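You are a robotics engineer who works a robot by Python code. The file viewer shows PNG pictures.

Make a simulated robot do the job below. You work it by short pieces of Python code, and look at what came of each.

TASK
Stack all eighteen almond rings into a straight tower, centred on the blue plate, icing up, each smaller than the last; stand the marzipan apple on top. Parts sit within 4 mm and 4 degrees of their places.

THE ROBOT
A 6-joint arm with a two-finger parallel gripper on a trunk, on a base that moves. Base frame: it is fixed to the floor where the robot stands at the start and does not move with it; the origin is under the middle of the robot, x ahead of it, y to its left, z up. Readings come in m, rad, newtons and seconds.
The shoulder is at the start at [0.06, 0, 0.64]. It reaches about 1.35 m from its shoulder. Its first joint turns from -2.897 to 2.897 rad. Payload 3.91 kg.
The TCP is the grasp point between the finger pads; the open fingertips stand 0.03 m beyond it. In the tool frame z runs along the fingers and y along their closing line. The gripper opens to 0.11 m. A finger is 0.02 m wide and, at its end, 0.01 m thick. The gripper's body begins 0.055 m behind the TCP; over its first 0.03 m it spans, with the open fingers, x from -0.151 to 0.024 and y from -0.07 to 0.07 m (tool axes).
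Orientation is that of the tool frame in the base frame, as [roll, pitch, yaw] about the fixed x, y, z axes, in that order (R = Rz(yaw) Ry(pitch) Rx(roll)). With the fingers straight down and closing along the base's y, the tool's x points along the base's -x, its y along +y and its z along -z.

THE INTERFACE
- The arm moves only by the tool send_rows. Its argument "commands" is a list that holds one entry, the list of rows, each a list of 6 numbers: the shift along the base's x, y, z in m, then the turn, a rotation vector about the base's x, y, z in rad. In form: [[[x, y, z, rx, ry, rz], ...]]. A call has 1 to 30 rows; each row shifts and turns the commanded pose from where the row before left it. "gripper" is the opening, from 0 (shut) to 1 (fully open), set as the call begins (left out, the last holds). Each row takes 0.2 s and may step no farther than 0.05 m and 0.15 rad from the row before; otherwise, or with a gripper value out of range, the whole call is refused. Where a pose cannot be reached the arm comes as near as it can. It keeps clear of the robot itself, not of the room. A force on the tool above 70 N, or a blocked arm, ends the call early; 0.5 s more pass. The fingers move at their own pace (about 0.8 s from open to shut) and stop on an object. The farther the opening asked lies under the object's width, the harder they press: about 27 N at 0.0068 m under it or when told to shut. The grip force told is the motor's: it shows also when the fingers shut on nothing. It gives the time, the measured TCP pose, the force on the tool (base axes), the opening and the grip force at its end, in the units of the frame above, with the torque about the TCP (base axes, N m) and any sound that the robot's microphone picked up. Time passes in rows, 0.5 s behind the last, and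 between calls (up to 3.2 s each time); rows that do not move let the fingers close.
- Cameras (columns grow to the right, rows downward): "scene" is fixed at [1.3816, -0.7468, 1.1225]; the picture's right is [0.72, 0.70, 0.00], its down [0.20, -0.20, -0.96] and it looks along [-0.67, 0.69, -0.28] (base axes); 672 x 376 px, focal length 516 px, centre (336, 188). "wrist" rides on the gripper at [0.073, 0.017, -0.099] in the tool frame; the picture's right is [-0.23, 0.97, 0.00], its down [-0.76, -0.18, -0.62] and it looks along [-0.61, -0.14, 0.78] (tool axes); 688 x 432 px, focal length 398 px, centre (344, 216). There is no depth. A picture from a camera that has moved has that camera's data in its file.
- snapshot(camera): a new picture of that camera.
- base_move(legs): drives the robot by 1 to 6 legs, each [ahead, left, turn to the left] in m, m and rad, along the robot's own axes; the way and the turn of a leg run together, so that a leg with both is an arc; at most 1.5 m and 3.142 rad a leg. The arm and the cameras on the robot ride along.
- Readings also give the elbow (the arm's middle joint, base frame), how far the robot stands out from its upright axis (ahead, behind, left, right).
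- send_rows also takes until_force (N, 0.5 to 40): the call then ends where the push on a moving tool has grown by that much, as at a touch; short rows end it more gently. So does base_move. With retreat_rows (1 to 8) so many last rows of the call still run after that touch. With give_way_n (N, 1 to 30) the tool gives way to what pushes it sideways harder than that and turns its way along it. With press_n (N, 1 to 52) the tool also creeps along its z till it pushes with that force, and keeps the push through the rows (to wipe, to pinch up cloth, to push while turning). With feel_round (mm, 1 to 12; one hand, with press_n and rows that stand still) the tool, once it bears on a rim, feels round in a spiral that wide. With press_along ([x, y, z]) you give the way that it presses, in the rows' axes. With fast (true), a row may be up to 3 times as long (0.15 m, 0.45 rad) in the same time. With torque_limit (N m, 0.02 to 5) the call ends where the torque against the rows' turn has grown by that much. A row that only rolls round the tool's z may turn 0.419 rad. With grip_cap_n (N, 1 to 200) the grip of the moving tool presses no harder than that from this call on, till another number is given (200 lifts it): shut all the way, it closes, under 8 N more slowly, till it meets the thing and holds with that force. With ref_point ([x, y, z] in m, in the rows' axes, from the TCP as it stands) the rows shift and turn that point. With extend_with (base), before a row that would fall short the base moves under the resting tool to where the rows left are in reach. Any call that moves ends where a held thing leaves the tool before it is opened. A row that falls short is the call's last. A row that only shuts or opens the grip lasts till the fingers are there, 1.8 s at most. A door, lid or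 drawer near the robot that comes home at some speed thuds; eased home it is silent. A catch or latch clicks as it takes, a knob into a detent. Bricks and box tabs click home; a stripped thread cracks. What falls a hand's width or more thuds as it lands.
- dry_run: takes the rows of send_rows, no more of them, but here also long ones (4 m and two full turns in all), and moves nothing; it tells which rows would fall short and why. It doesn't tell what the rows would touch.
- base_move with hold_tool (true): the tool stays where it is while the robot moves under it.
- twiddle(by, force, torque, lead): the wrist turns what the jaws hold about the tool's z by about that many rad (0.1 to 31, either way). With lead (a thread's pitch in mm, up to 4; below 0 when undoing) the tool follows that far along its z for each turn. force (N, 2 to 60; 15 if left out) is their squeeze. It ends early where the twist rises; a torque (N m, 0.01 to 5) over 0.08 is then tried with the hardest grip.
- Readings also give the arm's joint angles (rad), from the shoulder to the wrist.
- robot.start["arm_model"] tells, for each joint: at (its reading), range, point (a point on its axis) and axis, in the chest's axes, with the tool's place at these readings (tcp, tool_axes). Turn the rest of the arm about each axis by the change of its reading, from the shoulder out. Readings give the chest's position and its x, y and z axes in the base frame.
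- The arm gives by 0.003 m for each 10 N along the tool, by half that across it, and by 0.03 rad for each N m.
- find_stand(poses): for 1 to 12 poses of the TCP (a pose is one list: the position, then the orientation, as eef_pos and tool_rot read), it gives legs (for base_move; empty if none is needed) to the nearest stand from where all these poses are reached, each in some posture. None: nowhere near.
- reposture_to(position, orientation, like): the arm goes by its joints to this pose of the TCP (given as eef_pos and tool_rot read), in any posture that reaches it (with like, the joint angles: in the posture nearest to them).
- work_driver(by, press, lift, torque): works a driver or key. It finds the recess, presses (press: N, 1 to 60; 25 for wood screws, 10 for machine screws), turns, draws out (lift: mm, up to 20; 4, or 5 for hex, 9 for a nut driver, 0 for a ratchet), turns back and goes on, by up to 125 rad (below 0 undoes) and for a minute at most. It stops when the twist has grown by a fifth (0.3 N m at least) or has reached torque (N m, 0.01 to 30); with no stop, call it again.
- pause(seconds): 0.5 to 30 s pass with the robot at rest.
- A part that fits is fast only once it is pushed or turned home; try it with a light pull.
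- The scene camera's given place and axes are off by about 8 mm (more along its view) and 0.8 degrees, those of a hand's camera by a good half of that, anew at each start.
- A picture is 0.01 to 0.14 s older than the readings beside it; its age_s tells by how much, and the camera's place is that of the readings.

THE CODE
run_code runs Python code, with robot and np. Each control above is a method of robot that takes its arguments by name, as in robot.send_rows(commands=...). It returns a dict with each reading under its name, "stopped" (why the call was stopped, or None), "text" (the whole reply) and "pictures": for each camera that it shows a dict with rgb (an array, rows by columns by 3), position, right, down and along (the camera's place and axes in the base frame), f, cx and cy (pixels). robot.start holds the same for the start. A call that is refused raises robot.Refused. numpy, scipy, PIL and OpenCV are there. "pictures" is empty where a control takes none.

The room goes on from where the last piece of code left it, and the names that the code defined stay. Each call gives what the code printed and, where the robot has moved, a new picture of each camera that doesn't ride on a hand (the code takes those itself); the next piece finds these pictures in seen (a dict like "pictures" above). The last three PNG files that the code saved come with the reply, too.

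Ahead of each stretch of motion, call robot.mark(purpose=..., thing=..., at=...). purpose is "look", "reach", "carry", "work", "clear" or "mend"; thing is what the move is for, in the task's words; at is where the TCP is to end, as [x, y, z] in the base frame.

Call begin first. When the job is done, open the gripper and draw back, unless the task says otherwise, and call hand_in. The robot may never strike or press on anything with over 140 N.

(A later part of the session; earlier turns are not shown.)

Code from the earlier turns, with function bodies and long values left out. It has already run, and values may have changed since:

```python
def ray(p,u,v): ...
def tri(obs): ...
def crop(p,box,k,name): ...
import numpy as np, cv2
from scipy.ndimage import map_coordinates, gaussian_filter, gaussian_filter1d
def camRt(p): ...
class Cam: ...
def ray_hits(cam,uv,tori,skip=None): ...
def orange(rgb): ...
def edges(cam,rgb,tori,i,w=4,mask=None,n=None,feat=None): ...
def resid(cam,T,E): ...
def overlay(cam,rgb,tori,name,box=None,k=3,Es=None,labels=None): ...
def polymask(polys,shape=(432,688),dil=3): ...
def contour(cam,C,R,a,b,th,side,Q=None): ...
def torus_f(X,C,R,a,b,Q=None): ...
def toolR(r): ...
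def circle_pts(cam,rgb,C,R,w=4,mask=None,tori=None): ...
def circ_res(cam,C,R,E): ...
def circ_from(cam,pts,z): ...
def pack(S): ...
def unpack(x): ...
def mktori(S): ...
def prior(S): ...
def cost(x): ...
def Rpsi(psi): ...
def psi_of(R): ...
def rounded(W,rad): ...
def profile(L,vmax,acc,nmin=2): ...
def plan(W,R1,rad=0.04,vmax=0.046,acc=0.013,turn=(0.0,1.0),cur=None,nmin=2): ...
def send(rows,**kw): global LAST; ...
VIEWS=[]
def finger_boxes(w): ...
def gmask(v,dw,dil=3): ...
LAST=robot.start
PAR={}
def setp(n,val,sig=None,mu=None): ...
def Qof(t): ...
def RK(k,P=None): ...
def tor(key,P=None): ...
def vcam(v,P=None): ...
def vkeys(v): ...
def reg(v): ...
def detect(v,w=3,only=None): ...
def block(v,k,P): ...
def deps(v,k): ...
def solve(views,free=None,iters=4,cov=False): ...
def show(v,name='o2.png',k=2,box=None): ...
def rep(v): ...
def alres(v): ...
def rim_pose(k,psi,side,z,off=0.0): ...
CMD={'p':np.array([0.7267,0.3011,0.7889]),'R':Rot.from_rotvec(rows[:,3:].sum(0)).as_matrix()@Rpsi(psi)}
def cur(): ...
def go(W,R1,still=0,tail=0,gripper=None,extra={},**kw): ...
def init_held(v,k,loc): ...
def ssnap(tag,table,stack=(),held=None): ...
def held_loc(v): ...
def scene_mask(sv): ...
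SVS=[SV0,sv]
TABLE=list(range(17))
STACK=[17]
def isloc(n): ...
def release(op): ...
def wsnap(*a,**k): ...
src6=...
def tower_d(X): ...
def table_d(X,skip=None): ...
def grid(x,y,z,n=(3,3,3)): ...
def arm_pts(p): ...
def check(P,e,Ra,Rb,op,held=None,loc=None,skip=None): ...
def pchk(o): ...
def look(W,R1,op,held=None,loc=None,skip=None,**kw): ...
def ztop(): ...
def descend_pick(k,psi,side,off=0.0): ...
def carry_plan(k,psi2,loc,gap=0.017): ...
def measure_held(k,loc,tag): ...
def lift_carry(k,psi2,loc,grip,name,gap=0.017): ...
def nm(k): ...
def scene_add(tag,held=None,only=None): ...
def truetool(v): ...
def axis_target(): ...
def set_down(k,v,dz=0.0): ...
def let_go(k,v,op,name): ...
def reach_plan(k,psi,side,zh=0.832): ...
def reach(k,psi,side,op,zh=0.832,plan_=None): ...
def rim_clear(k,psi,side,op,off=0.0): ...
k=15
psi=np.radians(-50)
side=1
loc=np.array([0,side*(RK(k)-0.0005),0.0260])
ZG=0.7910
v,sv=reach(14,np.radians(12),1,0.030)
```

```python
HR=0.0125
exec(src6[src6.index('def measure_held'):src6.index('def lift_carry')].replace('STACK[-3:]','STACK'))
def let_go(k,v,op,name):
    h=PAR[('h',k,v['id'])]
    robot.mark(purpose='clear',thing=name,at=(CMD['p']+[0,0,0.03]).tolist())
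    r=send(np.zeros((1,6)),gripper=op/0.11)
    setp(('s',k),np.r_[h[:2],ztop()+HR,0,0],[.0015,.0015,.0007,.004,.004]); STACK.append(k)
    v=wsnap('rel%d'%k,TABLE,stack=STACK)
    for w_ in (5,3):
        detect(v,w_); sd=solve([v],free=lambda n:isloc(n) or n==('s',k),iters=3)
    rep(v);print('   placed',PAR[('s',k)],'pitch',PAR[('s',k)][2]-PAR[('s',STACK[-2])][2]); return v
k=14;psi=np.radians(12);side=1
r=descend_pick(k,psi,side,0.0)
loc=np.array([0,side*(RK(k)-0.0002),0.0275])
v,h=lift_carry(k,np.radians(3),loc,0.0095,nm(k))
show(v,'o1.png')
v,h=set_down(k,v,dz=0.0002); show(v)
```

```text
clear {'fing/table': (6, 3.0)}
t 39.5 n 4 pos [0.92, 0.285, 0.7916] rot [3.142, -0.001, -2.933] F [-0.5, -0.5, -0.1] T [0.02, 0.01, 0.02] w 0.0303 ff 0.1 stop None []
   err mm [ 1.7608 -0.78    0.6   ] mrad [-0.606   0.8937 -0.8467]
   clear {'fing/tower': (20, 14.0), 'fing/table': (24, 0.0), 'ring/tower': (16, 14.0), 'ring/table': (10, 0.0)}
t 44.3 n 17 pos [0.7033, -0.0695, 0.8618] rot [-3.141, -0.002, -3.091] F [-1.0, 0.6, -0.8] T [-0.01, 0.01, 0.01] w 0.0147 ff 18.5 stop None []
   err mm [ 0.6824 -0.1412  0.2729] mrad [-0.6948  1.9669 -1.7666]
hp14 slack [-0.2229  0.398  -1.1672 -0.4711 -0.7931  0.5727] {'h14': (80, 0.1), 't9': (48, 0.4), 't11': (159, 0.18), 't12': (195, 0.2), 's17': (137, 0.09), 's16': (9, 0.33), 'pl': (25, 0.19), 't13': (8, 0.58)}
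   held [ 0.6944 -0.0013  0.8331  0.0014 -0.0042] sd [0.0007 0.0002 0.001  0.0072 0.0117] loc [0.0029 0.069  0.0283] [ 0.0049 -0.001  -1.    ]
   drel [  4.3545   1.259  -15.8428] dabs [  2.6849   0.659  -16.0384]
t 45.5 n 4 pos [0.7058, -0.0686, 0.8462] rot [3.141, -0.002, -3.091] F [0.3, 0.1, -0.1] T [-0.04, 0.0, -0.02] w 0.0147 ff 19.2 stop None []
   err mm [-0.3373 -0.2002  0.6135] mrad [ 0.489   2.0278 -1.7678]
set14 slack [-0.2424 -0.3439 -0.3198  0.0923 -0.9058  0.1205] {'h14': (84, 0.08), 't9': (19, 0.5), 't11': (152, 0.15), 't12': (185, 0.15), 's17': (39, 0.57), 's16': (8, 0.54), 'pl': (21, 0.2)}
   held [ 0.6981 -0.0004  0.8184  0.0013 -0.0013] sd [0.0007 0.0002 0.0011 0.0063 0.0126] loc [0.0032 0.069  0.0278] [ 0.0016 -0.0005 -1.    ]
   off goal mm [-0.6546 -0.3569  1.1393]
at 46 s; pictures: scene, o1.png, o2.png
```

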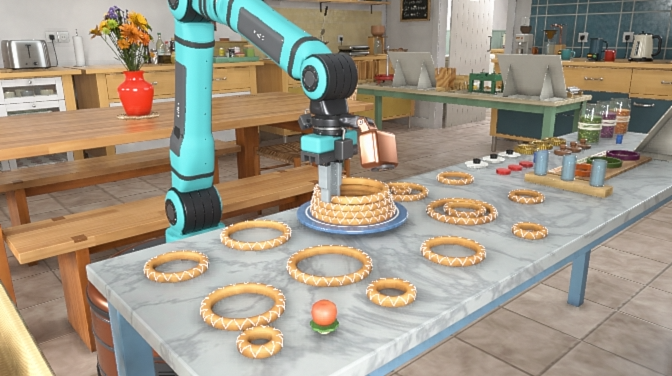

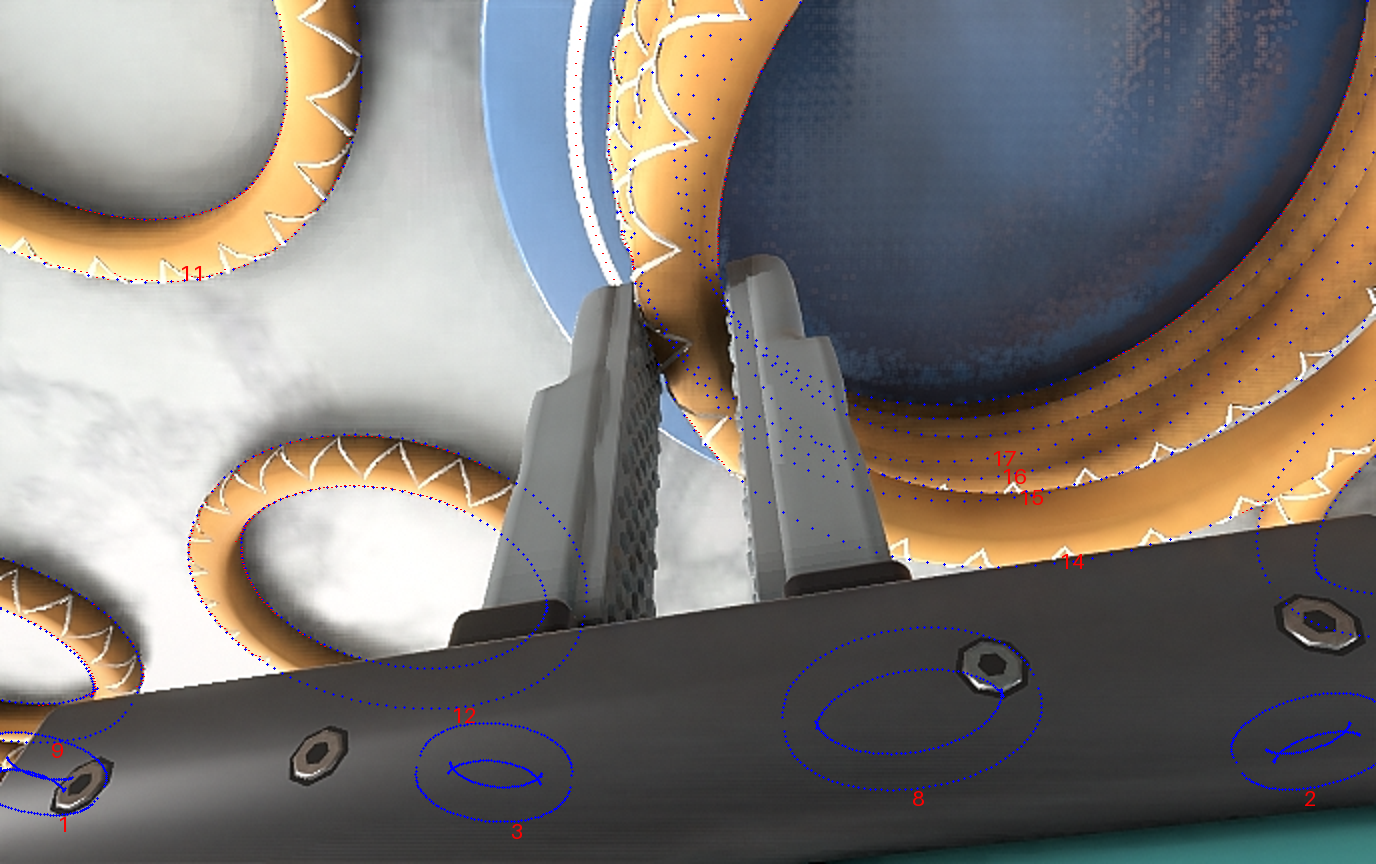

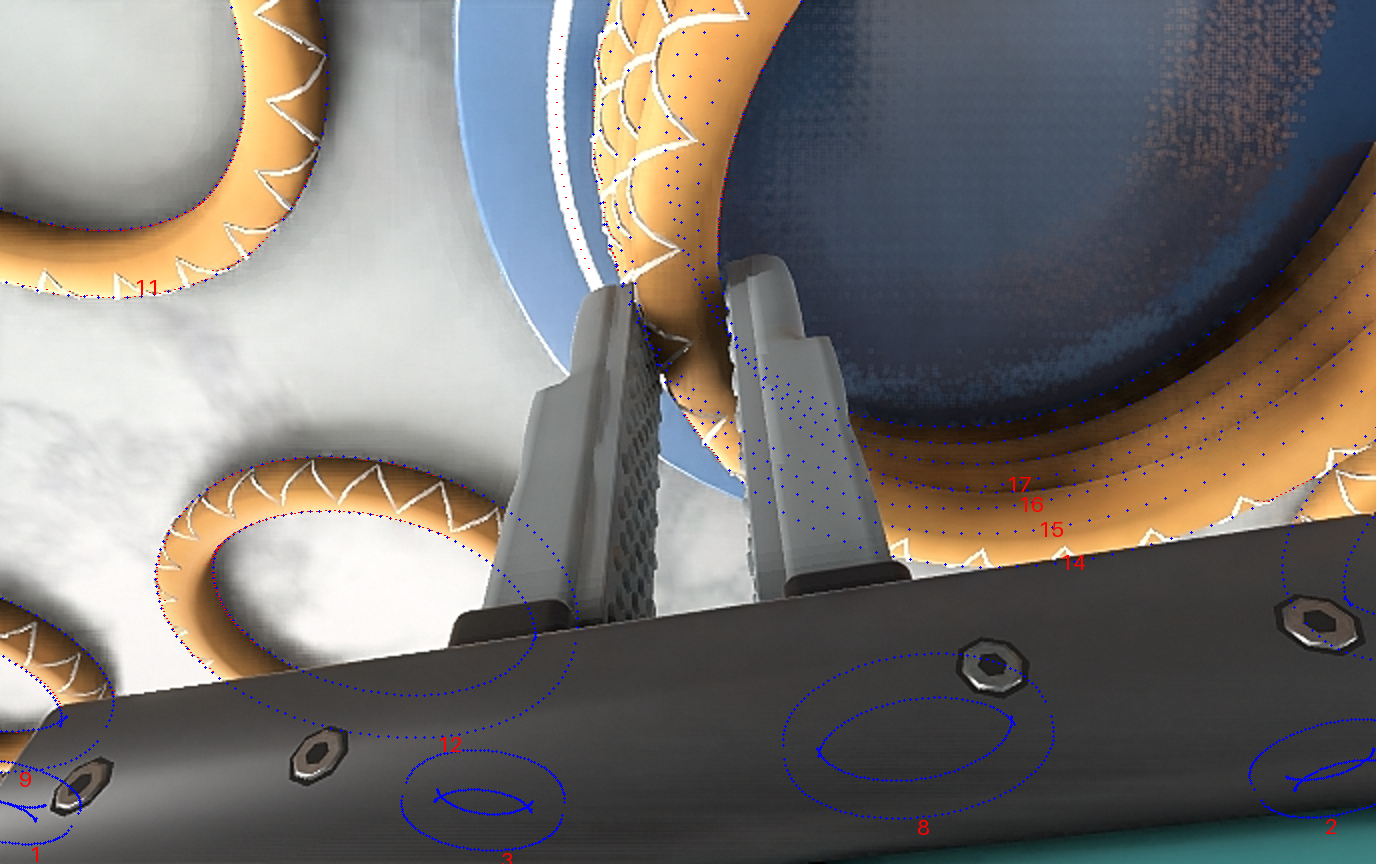

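```python
exec(src6[src6.index('def measure_held'):src6.index('def lift_carry')].replace('STACK[-3:]','STACK').replace('.015,.015]','.008,.008]').replace('.03,.03]','.01,.01]'))
def cycle(k,psi,side,psi2,op=0.030):
    global v,h,sv
    kp=k+1
    v=let_go(kp,v,op,nm(kp))
    assert np.linalg.norm(PAR[('s',kp)][:2]-PAR['pl'][:2])<0.0025
    psi=np.radians(psi)
    v,sv=reach(k,psi,side,op); show(v,'o1.png')
    assert ('t',k) in v['E'] and len(v['E'][('t',k)])>120 and np.median(abs(block(v,('t',k),PAR)))<0.4
    c=rim_clear(k,psi,side,op,0.0);print('   gaps',c); assert min(c)>3
    descend_pick(k,psi,side,0.0)
    assert LAST['stopped'] is None and LAST['force'][2]<3
    loc=np.array([0,side*(RK(k)-0.0002),0.0275])
    v,h=lift_carry(k,np.radians(psi2),loc,0.0095,nm(k),gap=0.020)
    assert 0.012<LAST['gripper_width']<0.018
    v,h=set_down(k,v,dz=0.0); show(v)
cycle(13,-3,1,0)
```

```text
t 46.1 n 1 pos [0.7057, -0.0695, 0.8466] rot [3.141, -0.004, -3.091] F [-0.4, 0.1, 0.1] T [0.0, -0.01, -0.04] w 0.0296 ff 0.0 stop None []
rel14 slack [ 0.0221  0.2709 -0.7906 -0.3262 -0.7668 -0.3058] {'t9': (16, 0.53), 't11': (153, 0.17), 't12': (162, 0.14), 's17': (46, 0.54), 's16': (26, 0.31), 's15': (17, 0.57), 's14': (144, 0.11), 'pl': (26, 0.13)}
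   placed [ 0.6978  0.0001  0.8171 -0.0007 -0.0004] pitch 0.012525296620045867
   clear {'fing/tower': (-8, 0.0), 'fing/table': (31, 10.0)}
t 49.0 n 10 pos [0.8453, 0.1129, 0.8312] rot [-3.14, -0.002, 3.09] F [0.8, -0.9, -0.2] T [0.03, 0.02, -0.03] w 0.0296 ff 0.1 stop None []
   err mm [ 0.3793  0.2362 -0.8   ] mrad [-1.4866  2.08    0.7688]
hover13 slack [ 0.3808 -0.0266  0.0966  0.6     0.0313 -0.5081] {'t5': (278, 0.18), 't8': (108, 0.16), 't13': (302, 0.15), 'pl': (18, 2.33)}
s_after14 slack None {'s17': (62, 0.15), 's14': (21, 0.38), 'pl': (74, 0.09)}
   zc [0.7636] [0.0004]
   pl [ 0.699  -0.0001  0.7743  0.0946] [0.0004 0.0003 0.0004 0.0001]
   ('s', 14) [ 0.6978  0.0001  0.8171 -0.0007  0.0002] [0.0005 0.0003 0.0005 0.0031 0.0035]
   ('t', 13) [0.8483 0.1784] [0.0004 0.0004]
   gaps [6.5, 8.2, 7.5, 48.2]
   clear {'fing/tower': (42, 4.0), 'fing/table': (6, 3.0), 'body/tower': (48, 4.0)}
t 50.2 n 4 pos [0.843, 0.1116, 0.7916] rot [-3.14, -0.002, 3.09] F [-0.3, 0.3, -0.6] T [-0.03, 0.0, 0.01] w 0.0296 ff 0.0 stop None []
   err mm [-1.8859 -1.0381  0.6   ] mrad [-1.4866  2.08    0.7688]
   clear {'fing/tower': (23, 10.0), 'fing/table': (16, 0.0), 'body/tower': (48, 0.0), 'ring/tower': (19, 10.0), 'ring/table': (4, 0.0)}
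t 54.2 n 13 pos [0.6998, -0.0671, 0.8789] rot [3.141, -0.002, 3.141] F [-0.1, 0.7, -0.4] T [-0.09, -0.02, -0.04] w 0.0146 ff 18.5 stop None []
   err mm [ 0.8034 -1.3997  1.807 ] mrad [ 0.5932  1.9998 -0.5932]
hp13 slack [-0.0911 -0.5804 -0.7942  0.18   -0.8152 -1.4212] {'h13': (246, 0.14), 't9': (81, 0.22), 't11': (184, 0.16), 't12': (188, 0.17), 's17': (77, 0.19), 's16': (12, 0.45), 's14': (99, 0.32), 'pl': (26, 0.13)}
   held [ 0.6954 -0.0025  0.85   -0.0001 -0.0035] sd [0.0004 0.0002 0.0004 0.0047 0.0036] loc [0.0025 0.0653 0.0279] [ 0.0036 -0.0016 -1.    ]
   drel [  3.2458   2.4445 -20.4388] dabs [  2.119    0.4337 -19.5599]
t 55.4 n 4 pos [0.7011, -0.0644, 0.8573] rot [3.139, 0.0, 3.141] F [-0.5, -0.6, -0.8] T [-0.01, -0.03, -0.04] w 0.0146 ff 18.7 stop None []
   err mm [-0.579  -0.1388  0.2064] mrad [ 2.5927 -0.0008 -0.5927]
set13 slack [ 0.2388  1.3205 -0.4862 -1.355  -0.9094  0.0978] {'h13': (111, 0.13), 't9': (26, 0.18), 't11': (164, 0.16), 't12': (185, 0.12), 's17': (39, 0.46), 's16': (15, 0.26), 'pl': (24, 0.1)}
   held [ 0.6979 -0.0003  0.8303  0.0003 -0.0014] sd [0.0005 0.0002 0.0007 0.005  0.0065] loc [0.0026 0.0652 0.0278] [ 0.0003  0.0006 -1.    ]
   off goal mm [-0.7502 -0.2866  0.7287]
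at 55 s; pictures: scene, o1.png, o2.png
```

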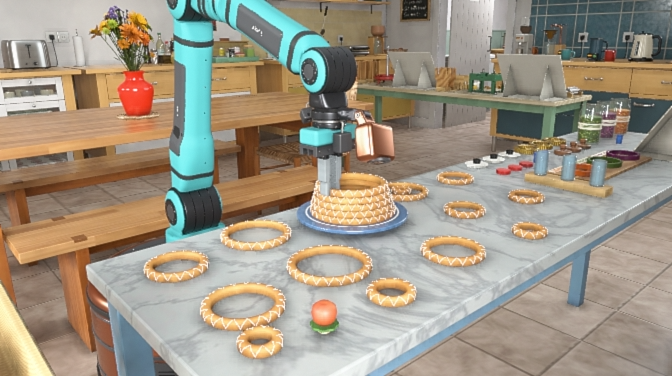

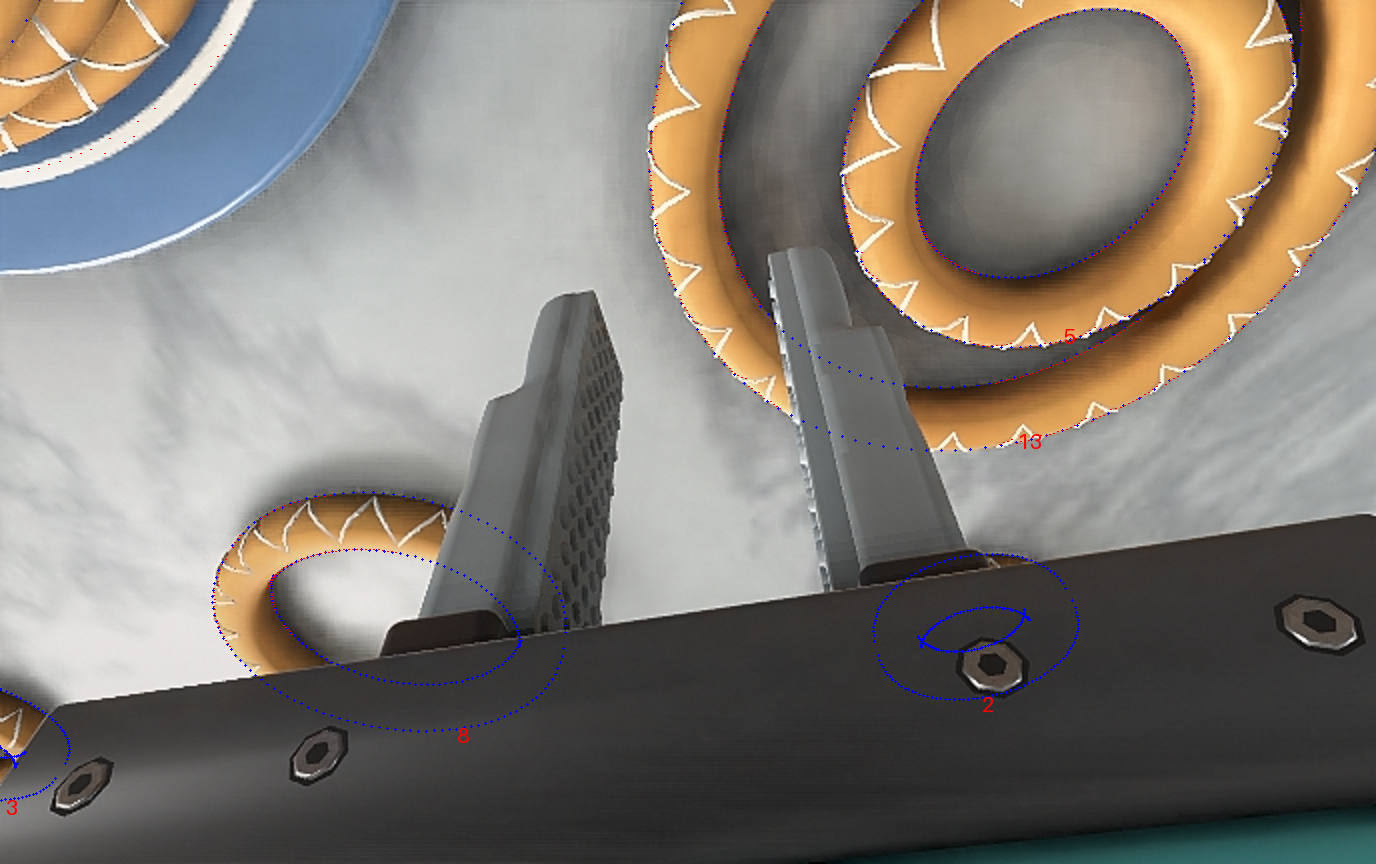

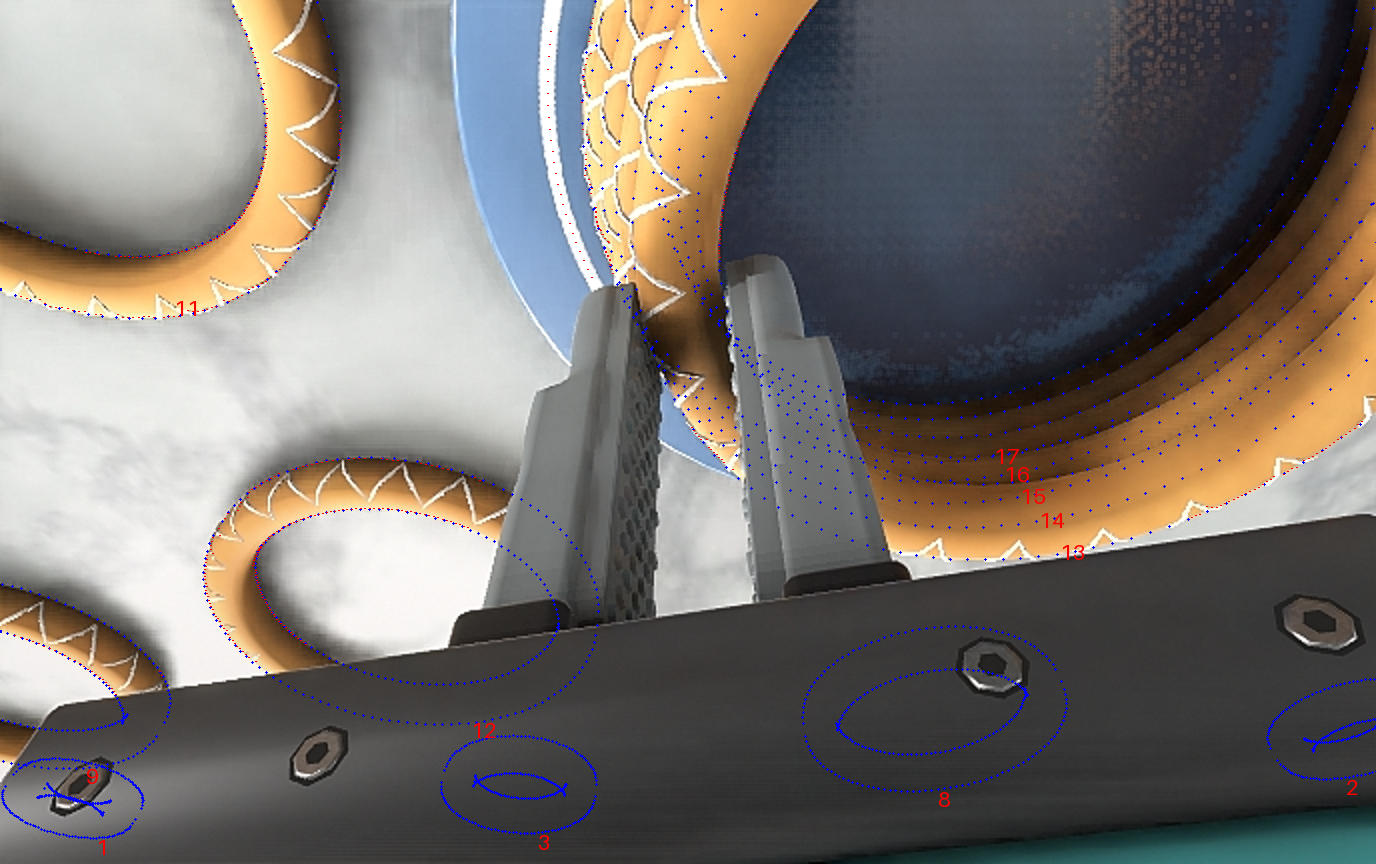

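```python
def circle_pts(cam,rgb,C,R,w=4,mask=None,tori=None):
    F=rgb.astype(float)[...,0]+0.5*rgb.astype(float)[...,1]; H,W=F.shape
    th=np.linspace(0,2*np.pi,360,endpoint=False); er=np.stack([np.cos(th),np.sin(th),0*th],-1)
    P=C+R*er; uv=cam.proj(P)
    tg=np.roll(uv,-1,0)-np.roll(uv,1,0); nn=np.stack([tg[:,1],-tg[:,0]],-1); nn/=np.linalg.norm(nn,axis=1,keepdims=True)
    hw=abs(((cam.proj(P+er*0.0015)-uv)*nn).sum(1)); out=[]
    ok=((P-cam.t)@cam.R[:,2]>0.03)&(hw<12)
    m=hw+w+4; ok&=(uv[:,0]>m)&(uv[:,0]<W-m-1)&(uv[:,1]>m)&(uv[:,1]<H-m-1)
    if tori:
        for o in (-1,0,1): ok[ok]&=~ray_hits(cam,(uv+o*(hw+w)[:,None]*nn)[ok],tori)
    for k in np.where(ok)[0]:
        s=np.arange(-m[k]+1,m[k]-1,.25); q=uv[k]+s[:,None]*nn[k]
        if mask is not None and mask[np.round(q[:,1]).astype(int),np.round(q[:,0]).astype(int)].any(): continue
        pr=map_coordinates(F,[q[:,1],q[:,0]],order=1); g=gaussian_filter1d(pr,3,order=1)*4
        a,b=int(g.argmax()),int(g.argmin())
        if g[a]<15 or g[b]>-15 or min(a,b)<2 or max(a,b)>len(s)-3 or b<=a or abs((s[b]-s[a])/2-hw[k])>1.3+0.4*hw[k]: continue
        f=lambda j:s[j]+0.125*(g[j-1]-g[j+1])/(g[j-1]-2*g[j]+g[j+1])
        out.append((th[k],0,*(uv[k]+(f(a)+f(b))/2*nn[k]),*nn[k],(f(b)-f(a))/2/hw[k]))
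    return np.array(out).reshape(-1,7)
for x in VIEWS+SVS:
    if 'pl' in x['E']:
        st=x['stack']
        if st: x['stack']=list(range(17,min(st)-1,-1))
        detect(x,2 if x.get('scene') else 3,only=['pl']); x['stack']=st
sd=solve(SVS+VIEWS,iters=3)
print([(x['tag'],len(x['E']['pl']),round(float(np.median(block(x,'pl',PAR))),2),round(float(np.median(x['E']['pl'][:,6])),2)) for x in VIEWS+SVS if 'pl' in x['E']])
for n in ['zc','shape','dw','ds','pl']+[('s',k) for k in STACK]+[('h',13,v['id'])]: print(n,PAR[n])
def set_down(k,v,dz=0.0):
    h=PAR[('h',k,v['id'])]; loc,ax=held_loc(v); goal=np.r_[axis_target(),ztop()+HR+dz]
    drel=goal-h[:3]; dabs=goal-(CMD['p']+CMD['R']@loc); d=0.8*drel+0.2*dabs
    print('   drel',drel*1000,'dabs',dabs*1000)
    assert np.linalg.norm(d[:2])<0.012 and -0.03<d[2]<-0.010 and np.linalg.norm(drel-dabs)<0.005 and np.hypot(h[3],h[4])<0.04
    p1=CMD['p']+d
    r=go([p1+[0,0,0.007],p1],CMD['R'],rad=0.005,vmax=0.008,acc=0.005)
    v2,h2=measure_held(k,loc,'set%d'%k); print('   off goal mm',(h2[:3]-goal)*1000)
    return v2,h2
assert np.linalg.norm(PAR[('h',13,v['id'])][:2]-PAR['pl'][:2])<0.002
cycle(12,0,-1,-10)
```

```text
[('start', 193, 0.04, 1.2), ('hp17', 27, 0.14, 1.08), ('set17', 27, -0.09, 1.07), ('rel17', 40, 0.11, 1.08), ('hp16', 31, -0.03, 0.98), ('set16', 27, -0.09, 0.99), ('rel16', 27, -0.05, 1.01), ('hp15', 33, -0.01, 1.08), ('set15', 31, -0.12, 1.09), ('rel15', 30, -0.02, 1.07), ('hp14', 37, 0.14, 1.1), ('set14', 32, 0.01, 1.08), ('rel14', 35, 0.07, 1.09), ('hover13', 34, -0.09, 1.05), ('hp13', 39, -0.07, 1.12), ('set13', 36, 0.02, 1.1), ('scene0', 297, 0.01, 2.8), ('s_hp17', 218, 0.0, 2.47), ('s17', 62, -0.09, 1.67), ('s_hp16', 52, -0.07, 1.7), ('s_after16', 56, -0.07, 1.7), ('s_after15', 58, -0.09, 1.68), ('s_after14',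 61, -0.09, 1.67)]
zc [0.7635]
shape [0.0172 0.0037 0.0071 0.0064 1.3013]
dw [-0.0024 -0.0016  0.0029  0.0011  0.0104 -0.0042]
ds [ 0.0022  0.0003 -0.0004 -0.0019 -0.0061  0.0077]
pl [ 0.6989 -0.0001  0.7743  0.0946]
('s', 17) [ 0.6992  0.0015  0.7794  0.0002 -0.001 ]
('s', 16) [ 0.6984  0.0002  0.7919 -0.001  -0.0006]
('s', 15) [ 0.6984  0.0001  0.8043  0.0002 -0.0004]
('s', 14) [ 0.6979  0.0001  0.8171 -0.0004 -0.0008]
('h', 13, 21) [ 0.6979 -0.0003  0.8302  0.0004 -0.0014]
t 56.0 n 1 pos [0.7013, -0.0639, 0.857] rot [3.139, 0.0, 3.141] F [0.1, 0.3, -0.1] T [0.0, -0.01, 0.0] w 0.0299 ff 0.1 stop None []
rel13 slack [ 0.1552  0.7723 -0.3798 -0.9774 -0.6479  0.3125] {'t9': (25, 0.19), 't11': (171, 0.18), 't12': (166, 0.13), 's17': (40, 0.5), 's16': (22, 0.34), 's13': (172, 0.13), 'pl': (36, 0.1), 's15': (10, 1.12), 's14': (15, 0.93)}
   placed [ 0.6975 -0.0002  0.8294  0.0014  0.0008] pitch 0.01235544322836768
   clear {'fing/tower': (-9, 0.0), 'fing/table': (31, 8.0)}
t 58.3 n 8 pos [0.8325, -0.1413, 0.8313] rot [3.139, 0.0, 3.141] F [0.6, -0.4, 0.4] T [-0.01, 0.01, -0.02] w 0.0299 ff 0.1 stop None []
   err mm [-0.9707 -2.4695 -0.7   ] mrad [ 2.5927 -0.0008 -0.5927]
hover12 slack [ 0.0092 -0.62   -0.7272  0.343   0.4103  0.3271] {'t3': (10, 0.1), 't8': (154, 0.16), 't9': (27, 0.26), 't12': (444, 0.24)}
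s_after13 slack None {'s17': (28, 0.13), 'pl': (41, 0.06)}
   zc [0.7635] [0.0004]
   pl [ 0.6989 -0.0002  0.7743  0.0946] [0.0003 0.0003 0.0004 0.0001]
   ('s', 13) [ 0.6975 -0.0002  0.8294  0.0014  0.0008] [0.0004 0.0003 0.0005 0.003  0.0035]
   ('t', 12) [ 0.8336 -0.201 ] [0.0004 0.0004]
   gaps [6.5, 93.2, 7.5, 89.8]
   clear {'fing/tower': (48, 4.0), 'fing/table': (6, 2.75), 'body/tower': (40, 4.0)}
t 59.5 n 4 pos [0.833, -0.1388, 0.7918] rot [3.139, 0.0, 3.141] F [-0.3, -0.3, 0.5] T [-0.02, 0.02, -0.01] w 0.0299 ff 0.0 stop None []
   err mm [-0.6141  0.0525  0.8   ] mrad [ 2.5927 -0.0008 -0.5927]
   clear {'fing/tower': (23, 11.0), 'body/tower': (40, 0.0), 'ring/tower': (19, 11.0), 'ring/table': (27, 0.0)}
t 63.0 n 14 pos [0.7094, 0.0615, 0.8908] rot [-3.138, -0.002, 2.967] F [-0.3, 0.0, 0.7] T [0.04, -0.01, 0.03] w 0.0163 ff 18.4 stop None []
   err mm [-0.297   0.7007  1.3685] mrad [-3.1907  2.5936 -0.0561]
hp12 slack [-0.5419  0.5322  1.0547 -0.724   0.5236  0.258 ] {'h12': (362, 0.29), 't5': (242, 0.2), 't10': (18, 0.29), 's17': (39, 0.43), 's13': (106, 0.22), 'pl': (25, 0.13)}
   held [ 0.6978 -0.0008  0.8636 -0.0058 -0.0009] sd [0.0002 0.0002 0.0002 0.0021 0.0022] loc [ 0.0005 -0.0622  0.0276] [ 0.0028  0.0042 -1.    ]
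   drel [  0.6947   0.6128 -21.6415] dabs [  0.0885   0.2016 -19.9269]
t 64.2 n 4 pos [0.7103, 0.0609, 0.8699] rot [-3.138, 0.0, 2.967] F [0.7, 0.1, 1.5] T [0.06, -0.03, -0.04] w 0.0163 ff 18.4 stop None []
   err mm [ 0.0295 -0.4299  1.7671] mrad [-3.5381  0.624  -0.0597]
set12 slack [ 0.5168  0.461  -0.3348 -0.1104  0.262   0.3241] {'h12': (218, 0.42), 't5': (196, 0.2), 't10': (31, 0.25), 's17': (42, 0.28), 's13': (11, 0.36), 'pl': (25, 0.1)}
   held [ 0.6983 -0.001   0.8428 -0.0071  0.0004] sd [0.0002 0.0002 0.0003 0.0024 0.0032] loc [ 0.0004 -0.0621  0.0276] [-0.0004  0.0046 -1.    ]
   off goal mm [-0.2083 -0.7769  0.8711]
at 64 s; pictures: scene, o1.png, o2.png
```

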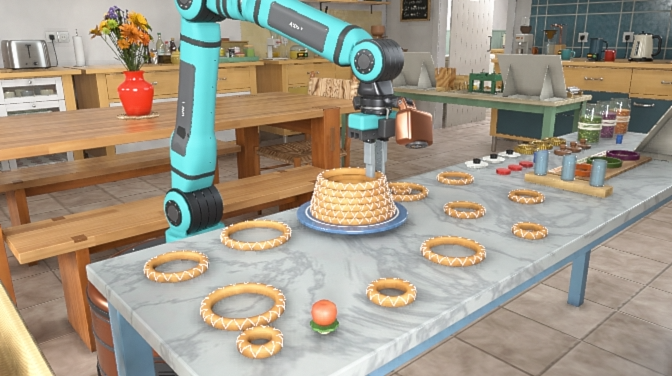

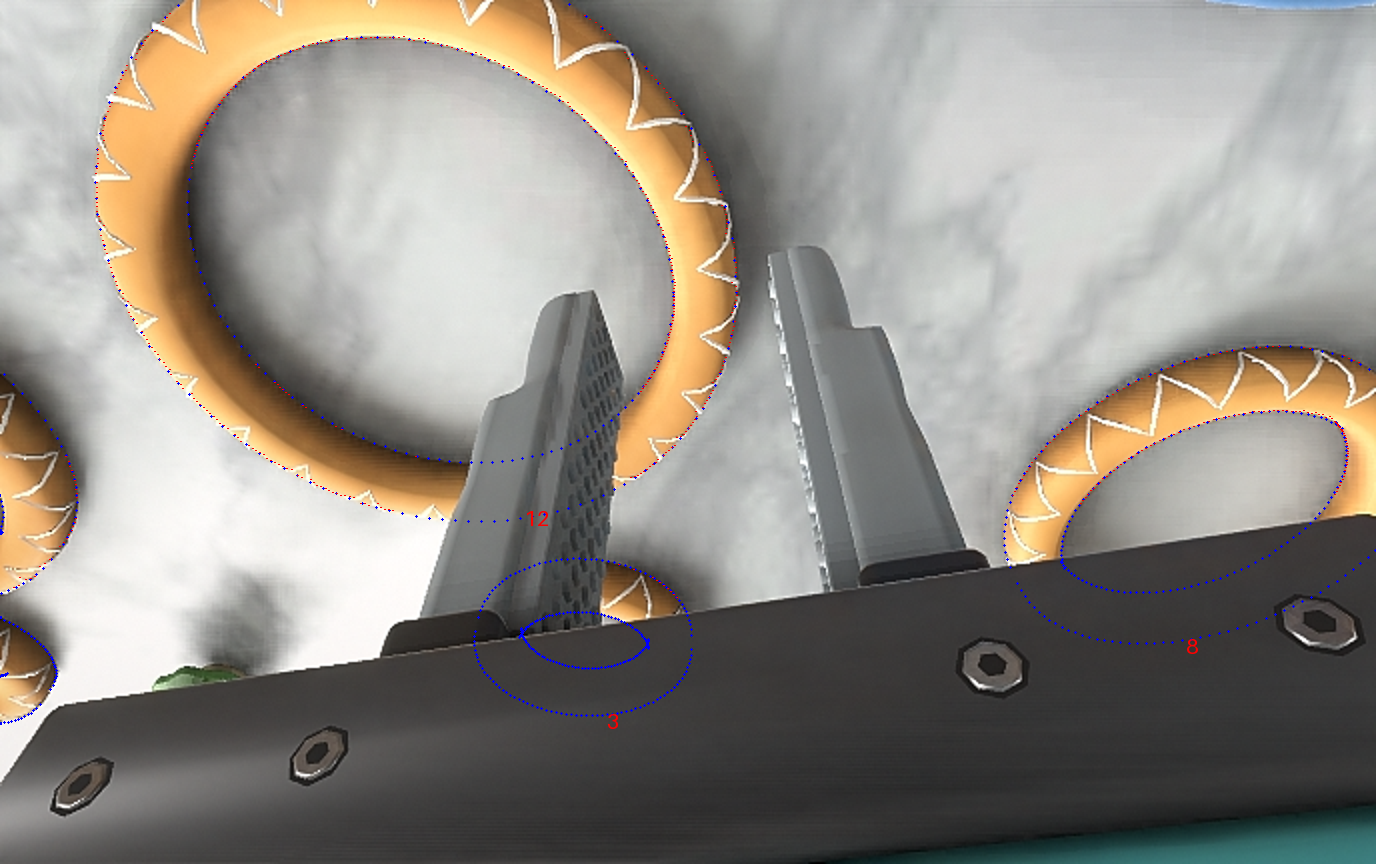

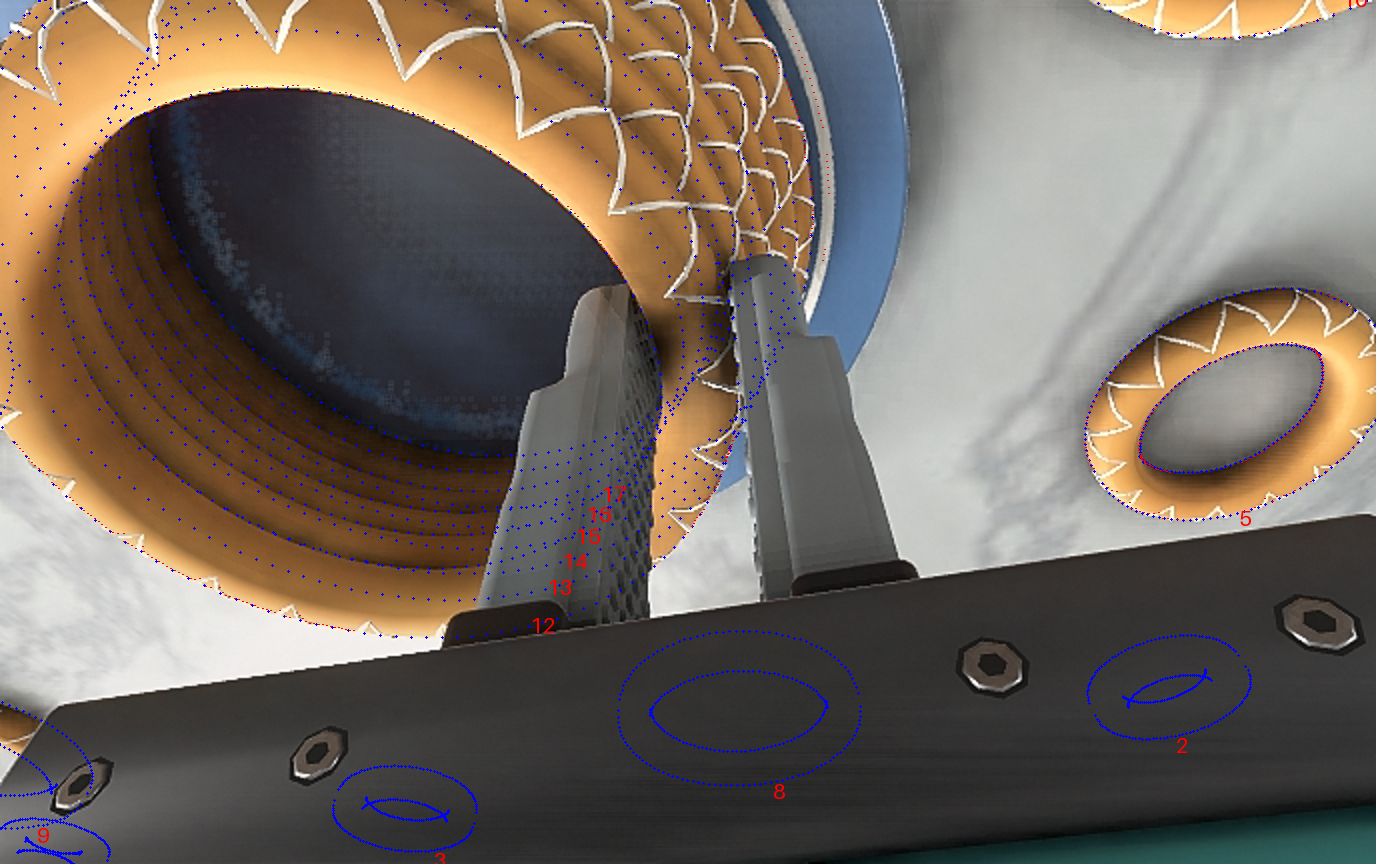

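```python
S_,T_=list(STACK),list(TABLE); tmp=[]
for k in range(12,-1,-1):
    if k<12:
        TABLE[:]=list(range(k+1)); print('ring',k,PAR[('t',k)],'top',round(ztop()+0.0063,3))
        for side in ((1,-1) if k>=6 else (0,)):
            row=[]
            for p in range(-90,91,15):
                psi=np.radians(p); op=0.03 if side else 2*RK(k)+0.015+0.016
                t=rim_pose(k,psi,side,ZG) if side else np.r_[PAR[('t',k)],ZG]
                o=check(np.array([t,t+[0,0,0.04]]),np.array([0,1.]),Rpsi(psi),Rpsi(psi),op,skip=k)
                row.append('%d:%d/%d'%(p,min(o['body/tower'].min(),o['fing/tower'].min())*1000,o['fing/table'].min()*1000))
            print('  ',side,' '.join(row),'arm',int(o['arm/tower'].min()*1000))
    setp(('s',k),np.r_[PAR['pl'][:2],ztop()+HR,0,0],0.002); STACK.append(k)
STACK[:]=S_;TABLE[:]=T_
```

```text
ring 11 [ 0.6382 -0.2009] top 0.848
   1 -90:53/120 -75:73/112 -60:96/99 -45:100/78 -30:105/57 -15:108/42 0:101/36 15:91/37 30:78/45 45:38/62 60:1/83 75:-2/104 90:-2/115 arm 142
   -1 -90:34/115 -75:22/122 -60:22/128 -45:18/135 -30:8/140 -15:10/145 0:2/149 15:0/148 30:-2/144 45:-2/139 60:-2/133 75:-2/127 90:10/120 arm 165
ring 10 [0.6701 0.2073] top 0.861
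   1 -90:-7/0 -75:-15/1 -60:-15/3 -45:-15/5 -30:-4/7 -15:2/8 0:13/10 15:13/11 30:15/11 45:21/12 60:13/11 75:24/11 90:37/10 arm 141
   -1 -90:-15/10 -75:-9/8 -60:19/7 -45:58/5 -30:86/3 -15:94/2 0:104/0 15:104/0 30:99/-1 45:95/-1 60:93/-1 75:71/0 90:50/0 arm 152
ring 9 [ 0.8398 -0.3769] top 0.873
   1 -90:188/52 -75:203/53 -60:206/63 -45:216/69 -30:233/65 -15:255/58 0:267/50 15:274/37 30:271/18 45:256/0 60:221/-7 75:186/-7 90:159/4 arm 217
   -1 -90:222/4 -75:208/23 -60:200/27 -45:180/43 -30:170/59 -15:173/66 0:177/71 15:178/75 30:174/79 45:165/80 60:134/63 75:120/53 90:126/52 arm 243
ring 8 [ 0.9493 -0.0154] top 0.886
   1 -90:54/148 -75:56/142 -60:66/127 -45:56/108 -30:59/91 -15:74/79 0:79/75 15:86/75 30:103/82 45:120/96 60:123/115 75:129/134 90:132/138 arm 92
   -1 -90:132/138 -75:126/120 -60:122/100 -45:120/85 -30:108/76 -15:89/76 0:78/78 15:67/88 30:47/103 45:44/106 60:61/116 75:54/133 90:54/148 arm 90
ring 7 [ 0.6551 -0.3758] top 0.898
   1 -90:184/256 -75:190/253 -60:203/249 -45:223/246 -30:237/243 -15:243/240 0:243/235 15:229/218 30:200/199 45:165/183 60:139/173 75:125/170 90:122/170 arm 256
   -1 -90:182/170 -75:165/174 -60:155/185 -45:157/201 -30:163/220 -15:162/236 0:162/240 15:152/243 30:125/246 45:107/250 60:106/253 75:121/256 90:124/256 arm 281
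ring 6 [0.6995 0.3956] top 0.911
   1 -90:139/114 -75:127/115 -60:119/117 -45:130/101 -30:157/91 -15:175/89 0:184/89 15:180/94 30:185/107 45:184/108 60:181/97 75:189/94 90:199/94 arm 256
   -1 -90:139/94 -75:143/95 -60:162/78 -45:192/64 -30:229/54 -15:248/49 0:259/49 15:253/49 30:248/54 45:241/64 60:221/78 75:206/95 90:199/114 arm 279
ring 5 [0.8497 0.1891] top 0.923
   0 -90:33/55 -75:67/60 -60:58/72 -45:56/82 -30:56/76 -15:59/76 0:69/77 15:78/85 30:67/84 45:69/69 60:68/58 75:60/55 90:65/55 arm 105
ring 4 [0.9044 0.366 ] top 0.936
   0 -90:158/143 -75:179/126 -60:212/111 -45:233/99 -30:236/90 -15:236/86 0:239/86 15:234/86 30:221/90 45:217/99 60:220/111 75:213/126 90:211/143 arm 187
ring 3 [ 0.9656 -0.2061] top 0.948
   0 -90:164/113 -75:155/104 -60:148/90 -45:148/74 -30:148/61 -15:142/54 0:144/53 15:156/53 30:159/59 45:157/72 60:157/87 75:152/102 90:127/113 arm 87
ring 2 [1.0038 0.1647] top 0.961
   0 -90:156/257 -75:167/259 -60:171/266 -45:170/276 -30:170/290 -15:168/294 0:157/295 15:154/289 30:157/276 45:150/265 60:150/259 75:158/257 90:170/257 arm 52
ring 1 [ 0.9285 -0.4166] top 0.973
   0 -90:271/38 -75:268/25 -60:271/12 -45:263/2 -30:262/3 -15:270/2 0:287/11 15:293/25 30:298/38 45:286/48 60:261/58 75:229/48 90:209/38 arm 198
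ring 0 [0.6652 0.2121] top 0.986
   0 -90:-13/297 -75:-11/284 -60:-15/272 -45:7/263 -30:44/257 -15:49/254 0:48/255 15:48/254 30:49/257 45:54/263 60:57/272 75:43/284 90:42/297 arm 126
at 64 s; pictures: none, as the robot has not moved
```

```python
cycle(11,-15,1,-30)
```

```text
t 64.7 n 1 pos [0.7102, 0.0599, 0.8694] rot [-3.138, -0.002, 2.967] F [0.3, -0.6, 0.0] T [0.01, -0.02, 0.03] w 0.0305 ff 0.0 stop None []
rel12 slack [-0.4485  0.674   0.4426 -0.4836  0.2521  0.6844] {'t5': (190, 0.17), 't10': (34, 0.22), 's17': (49, 0.27), 's14': (10, 0.35), 's13': (13, 0.21), 's12': (288, 0.19), 'pl': (24, 0.08)}
   placed [ 0.6981 -0.0007  0.8423 -0.004  -0.    ] pitch 0.012851480672842586
   clear {'fing/tower': (-10, 0.0), 'fing/table': (31, 12.0)}
t 68.1 n 12 pos [0.6221, -0.2579, 0.8327] rot [3.141, -0.008, 2.883] F [-1.0, -0.2, 0.4] T [0.01, 0.02, -0.02] w 0.0305 ff 0.0 stop None []
   err mm [-1.0395 -0.5822  0.7   ] mrad [2.6309 7.5782 3.2043]
hover11 slack [ 0.6899  0.1138  0.2342  0.2424 -0.48    0.3447] {'t7': (168, 0.28), 't11': (391, 0.2)}
s_after12 slack None {'s17': (66, 0.14), 's12': (20, 0.3), 'pl': (55, 0.03)}
   zc [0.7634] [0.0003]
   pl [ 0.6989 -0.0001  0.7741  0.0947] [0.0003 0.0003 0.0003 0.0001]
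   ('s', 12) [ 0.6979 -0.0006  0.8422 -0.0042 -0.0001] [0.0003 0.0003 0.0004 0.0018 0.0023]
   ('t', 11) [ 0.6381 -0.201 ] [0.0003 0.0003]
   gaps [6.4, 80.5, 7.5, 45.1]
   clear {'fing/table': (6, 3.0)}
t 69.4 n 4 pos [0.6234, -0.2576, 0.7908] rot [3.141, -0.008, 2.883] F [0.7, 0.4, -0.3] T [-0.03, -0.01, 0.01] w 0.0305 ff 0.1 stop None []
   err mm [ 0.4449 -0.2078 -0.2   ] mrad [2.6309 7.5782 3.2043]
   clear {'fing/tower': (23, 10.0), 'fing/table': (47, 0.0), 'ring/tower': (19, 10.0), 'ring/table': (59, 0.0)}
t 73.3 n 13 pos [0.6698, -0.0502, 0.9011] rot [3.14, -0.002, 2.622] F [-0.9, 0.5, -0.2] T [-0.04, 0.02, -0.02] w 0.0155 ff 22.6 stop None []
   err mm [ 0.0331  0.2828 -1.1088] mrad [2.3774 0.9405 4.0045]
hp11 slack [ 0.409  -0.0184 -1.2157  0.1645 -0.2145  0.0432] {'h11': (258, 0.08), 't7': (142, 0.16), 't8': (42, 0.4), 's17': (33, 0.38), 's16': (24, 0.48), 's12': (99, 0.24), 'pl': (42, 0.11)}
   held [ 0.6991 -0.0016  0.8751  0.0017 -0.0079] sd [0.0002 0.0002 0.0003 0.0038 0.0029] loc [-0.0026  0.058   0.0278] [ 0.0053 -0.003  -1.    ]
   drel [ -0.5485   1.3697 -20.4318] dabs [ -2.4277   1.3244 -19.7488]
t 74.6 n 4 pos [0.6691, -0.0498, 0.882] rot [3.14, -0.002, 2.622] F [-0.3, 0.5, -1.0] T [-0.04, 0.01, 0.04] w 0.0155 ff 22.5 stop None []
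   err mm [ 0.2575 -0.6778  0.0865] mrad [2.3774 0.9405 4.0045]
set11 slack [-0.8964  1.3391  0.2568 -0.9116 -0.1457 -0.0882] {'h11': (132, 0.13), 't7': (99, 0.21), 't8': (17, 0.18), 's17': (32, 0.33), 's16': (22, 0.4), 'pl': (42, 0.12)}
   held [ 0.6974 -0.0003  0.8555  0.0042 -0.0038] sd [0.0003 0.0003 0.0005 0.0045 0.0052] loc [-0.0025  0.058   0.0277] [ 0.0012 -0.0029 -1.    ]
   off goal mm [-1.145  -0.093   0.8146]
at 75 s; pictures: scene, o1.png, o2.png
```

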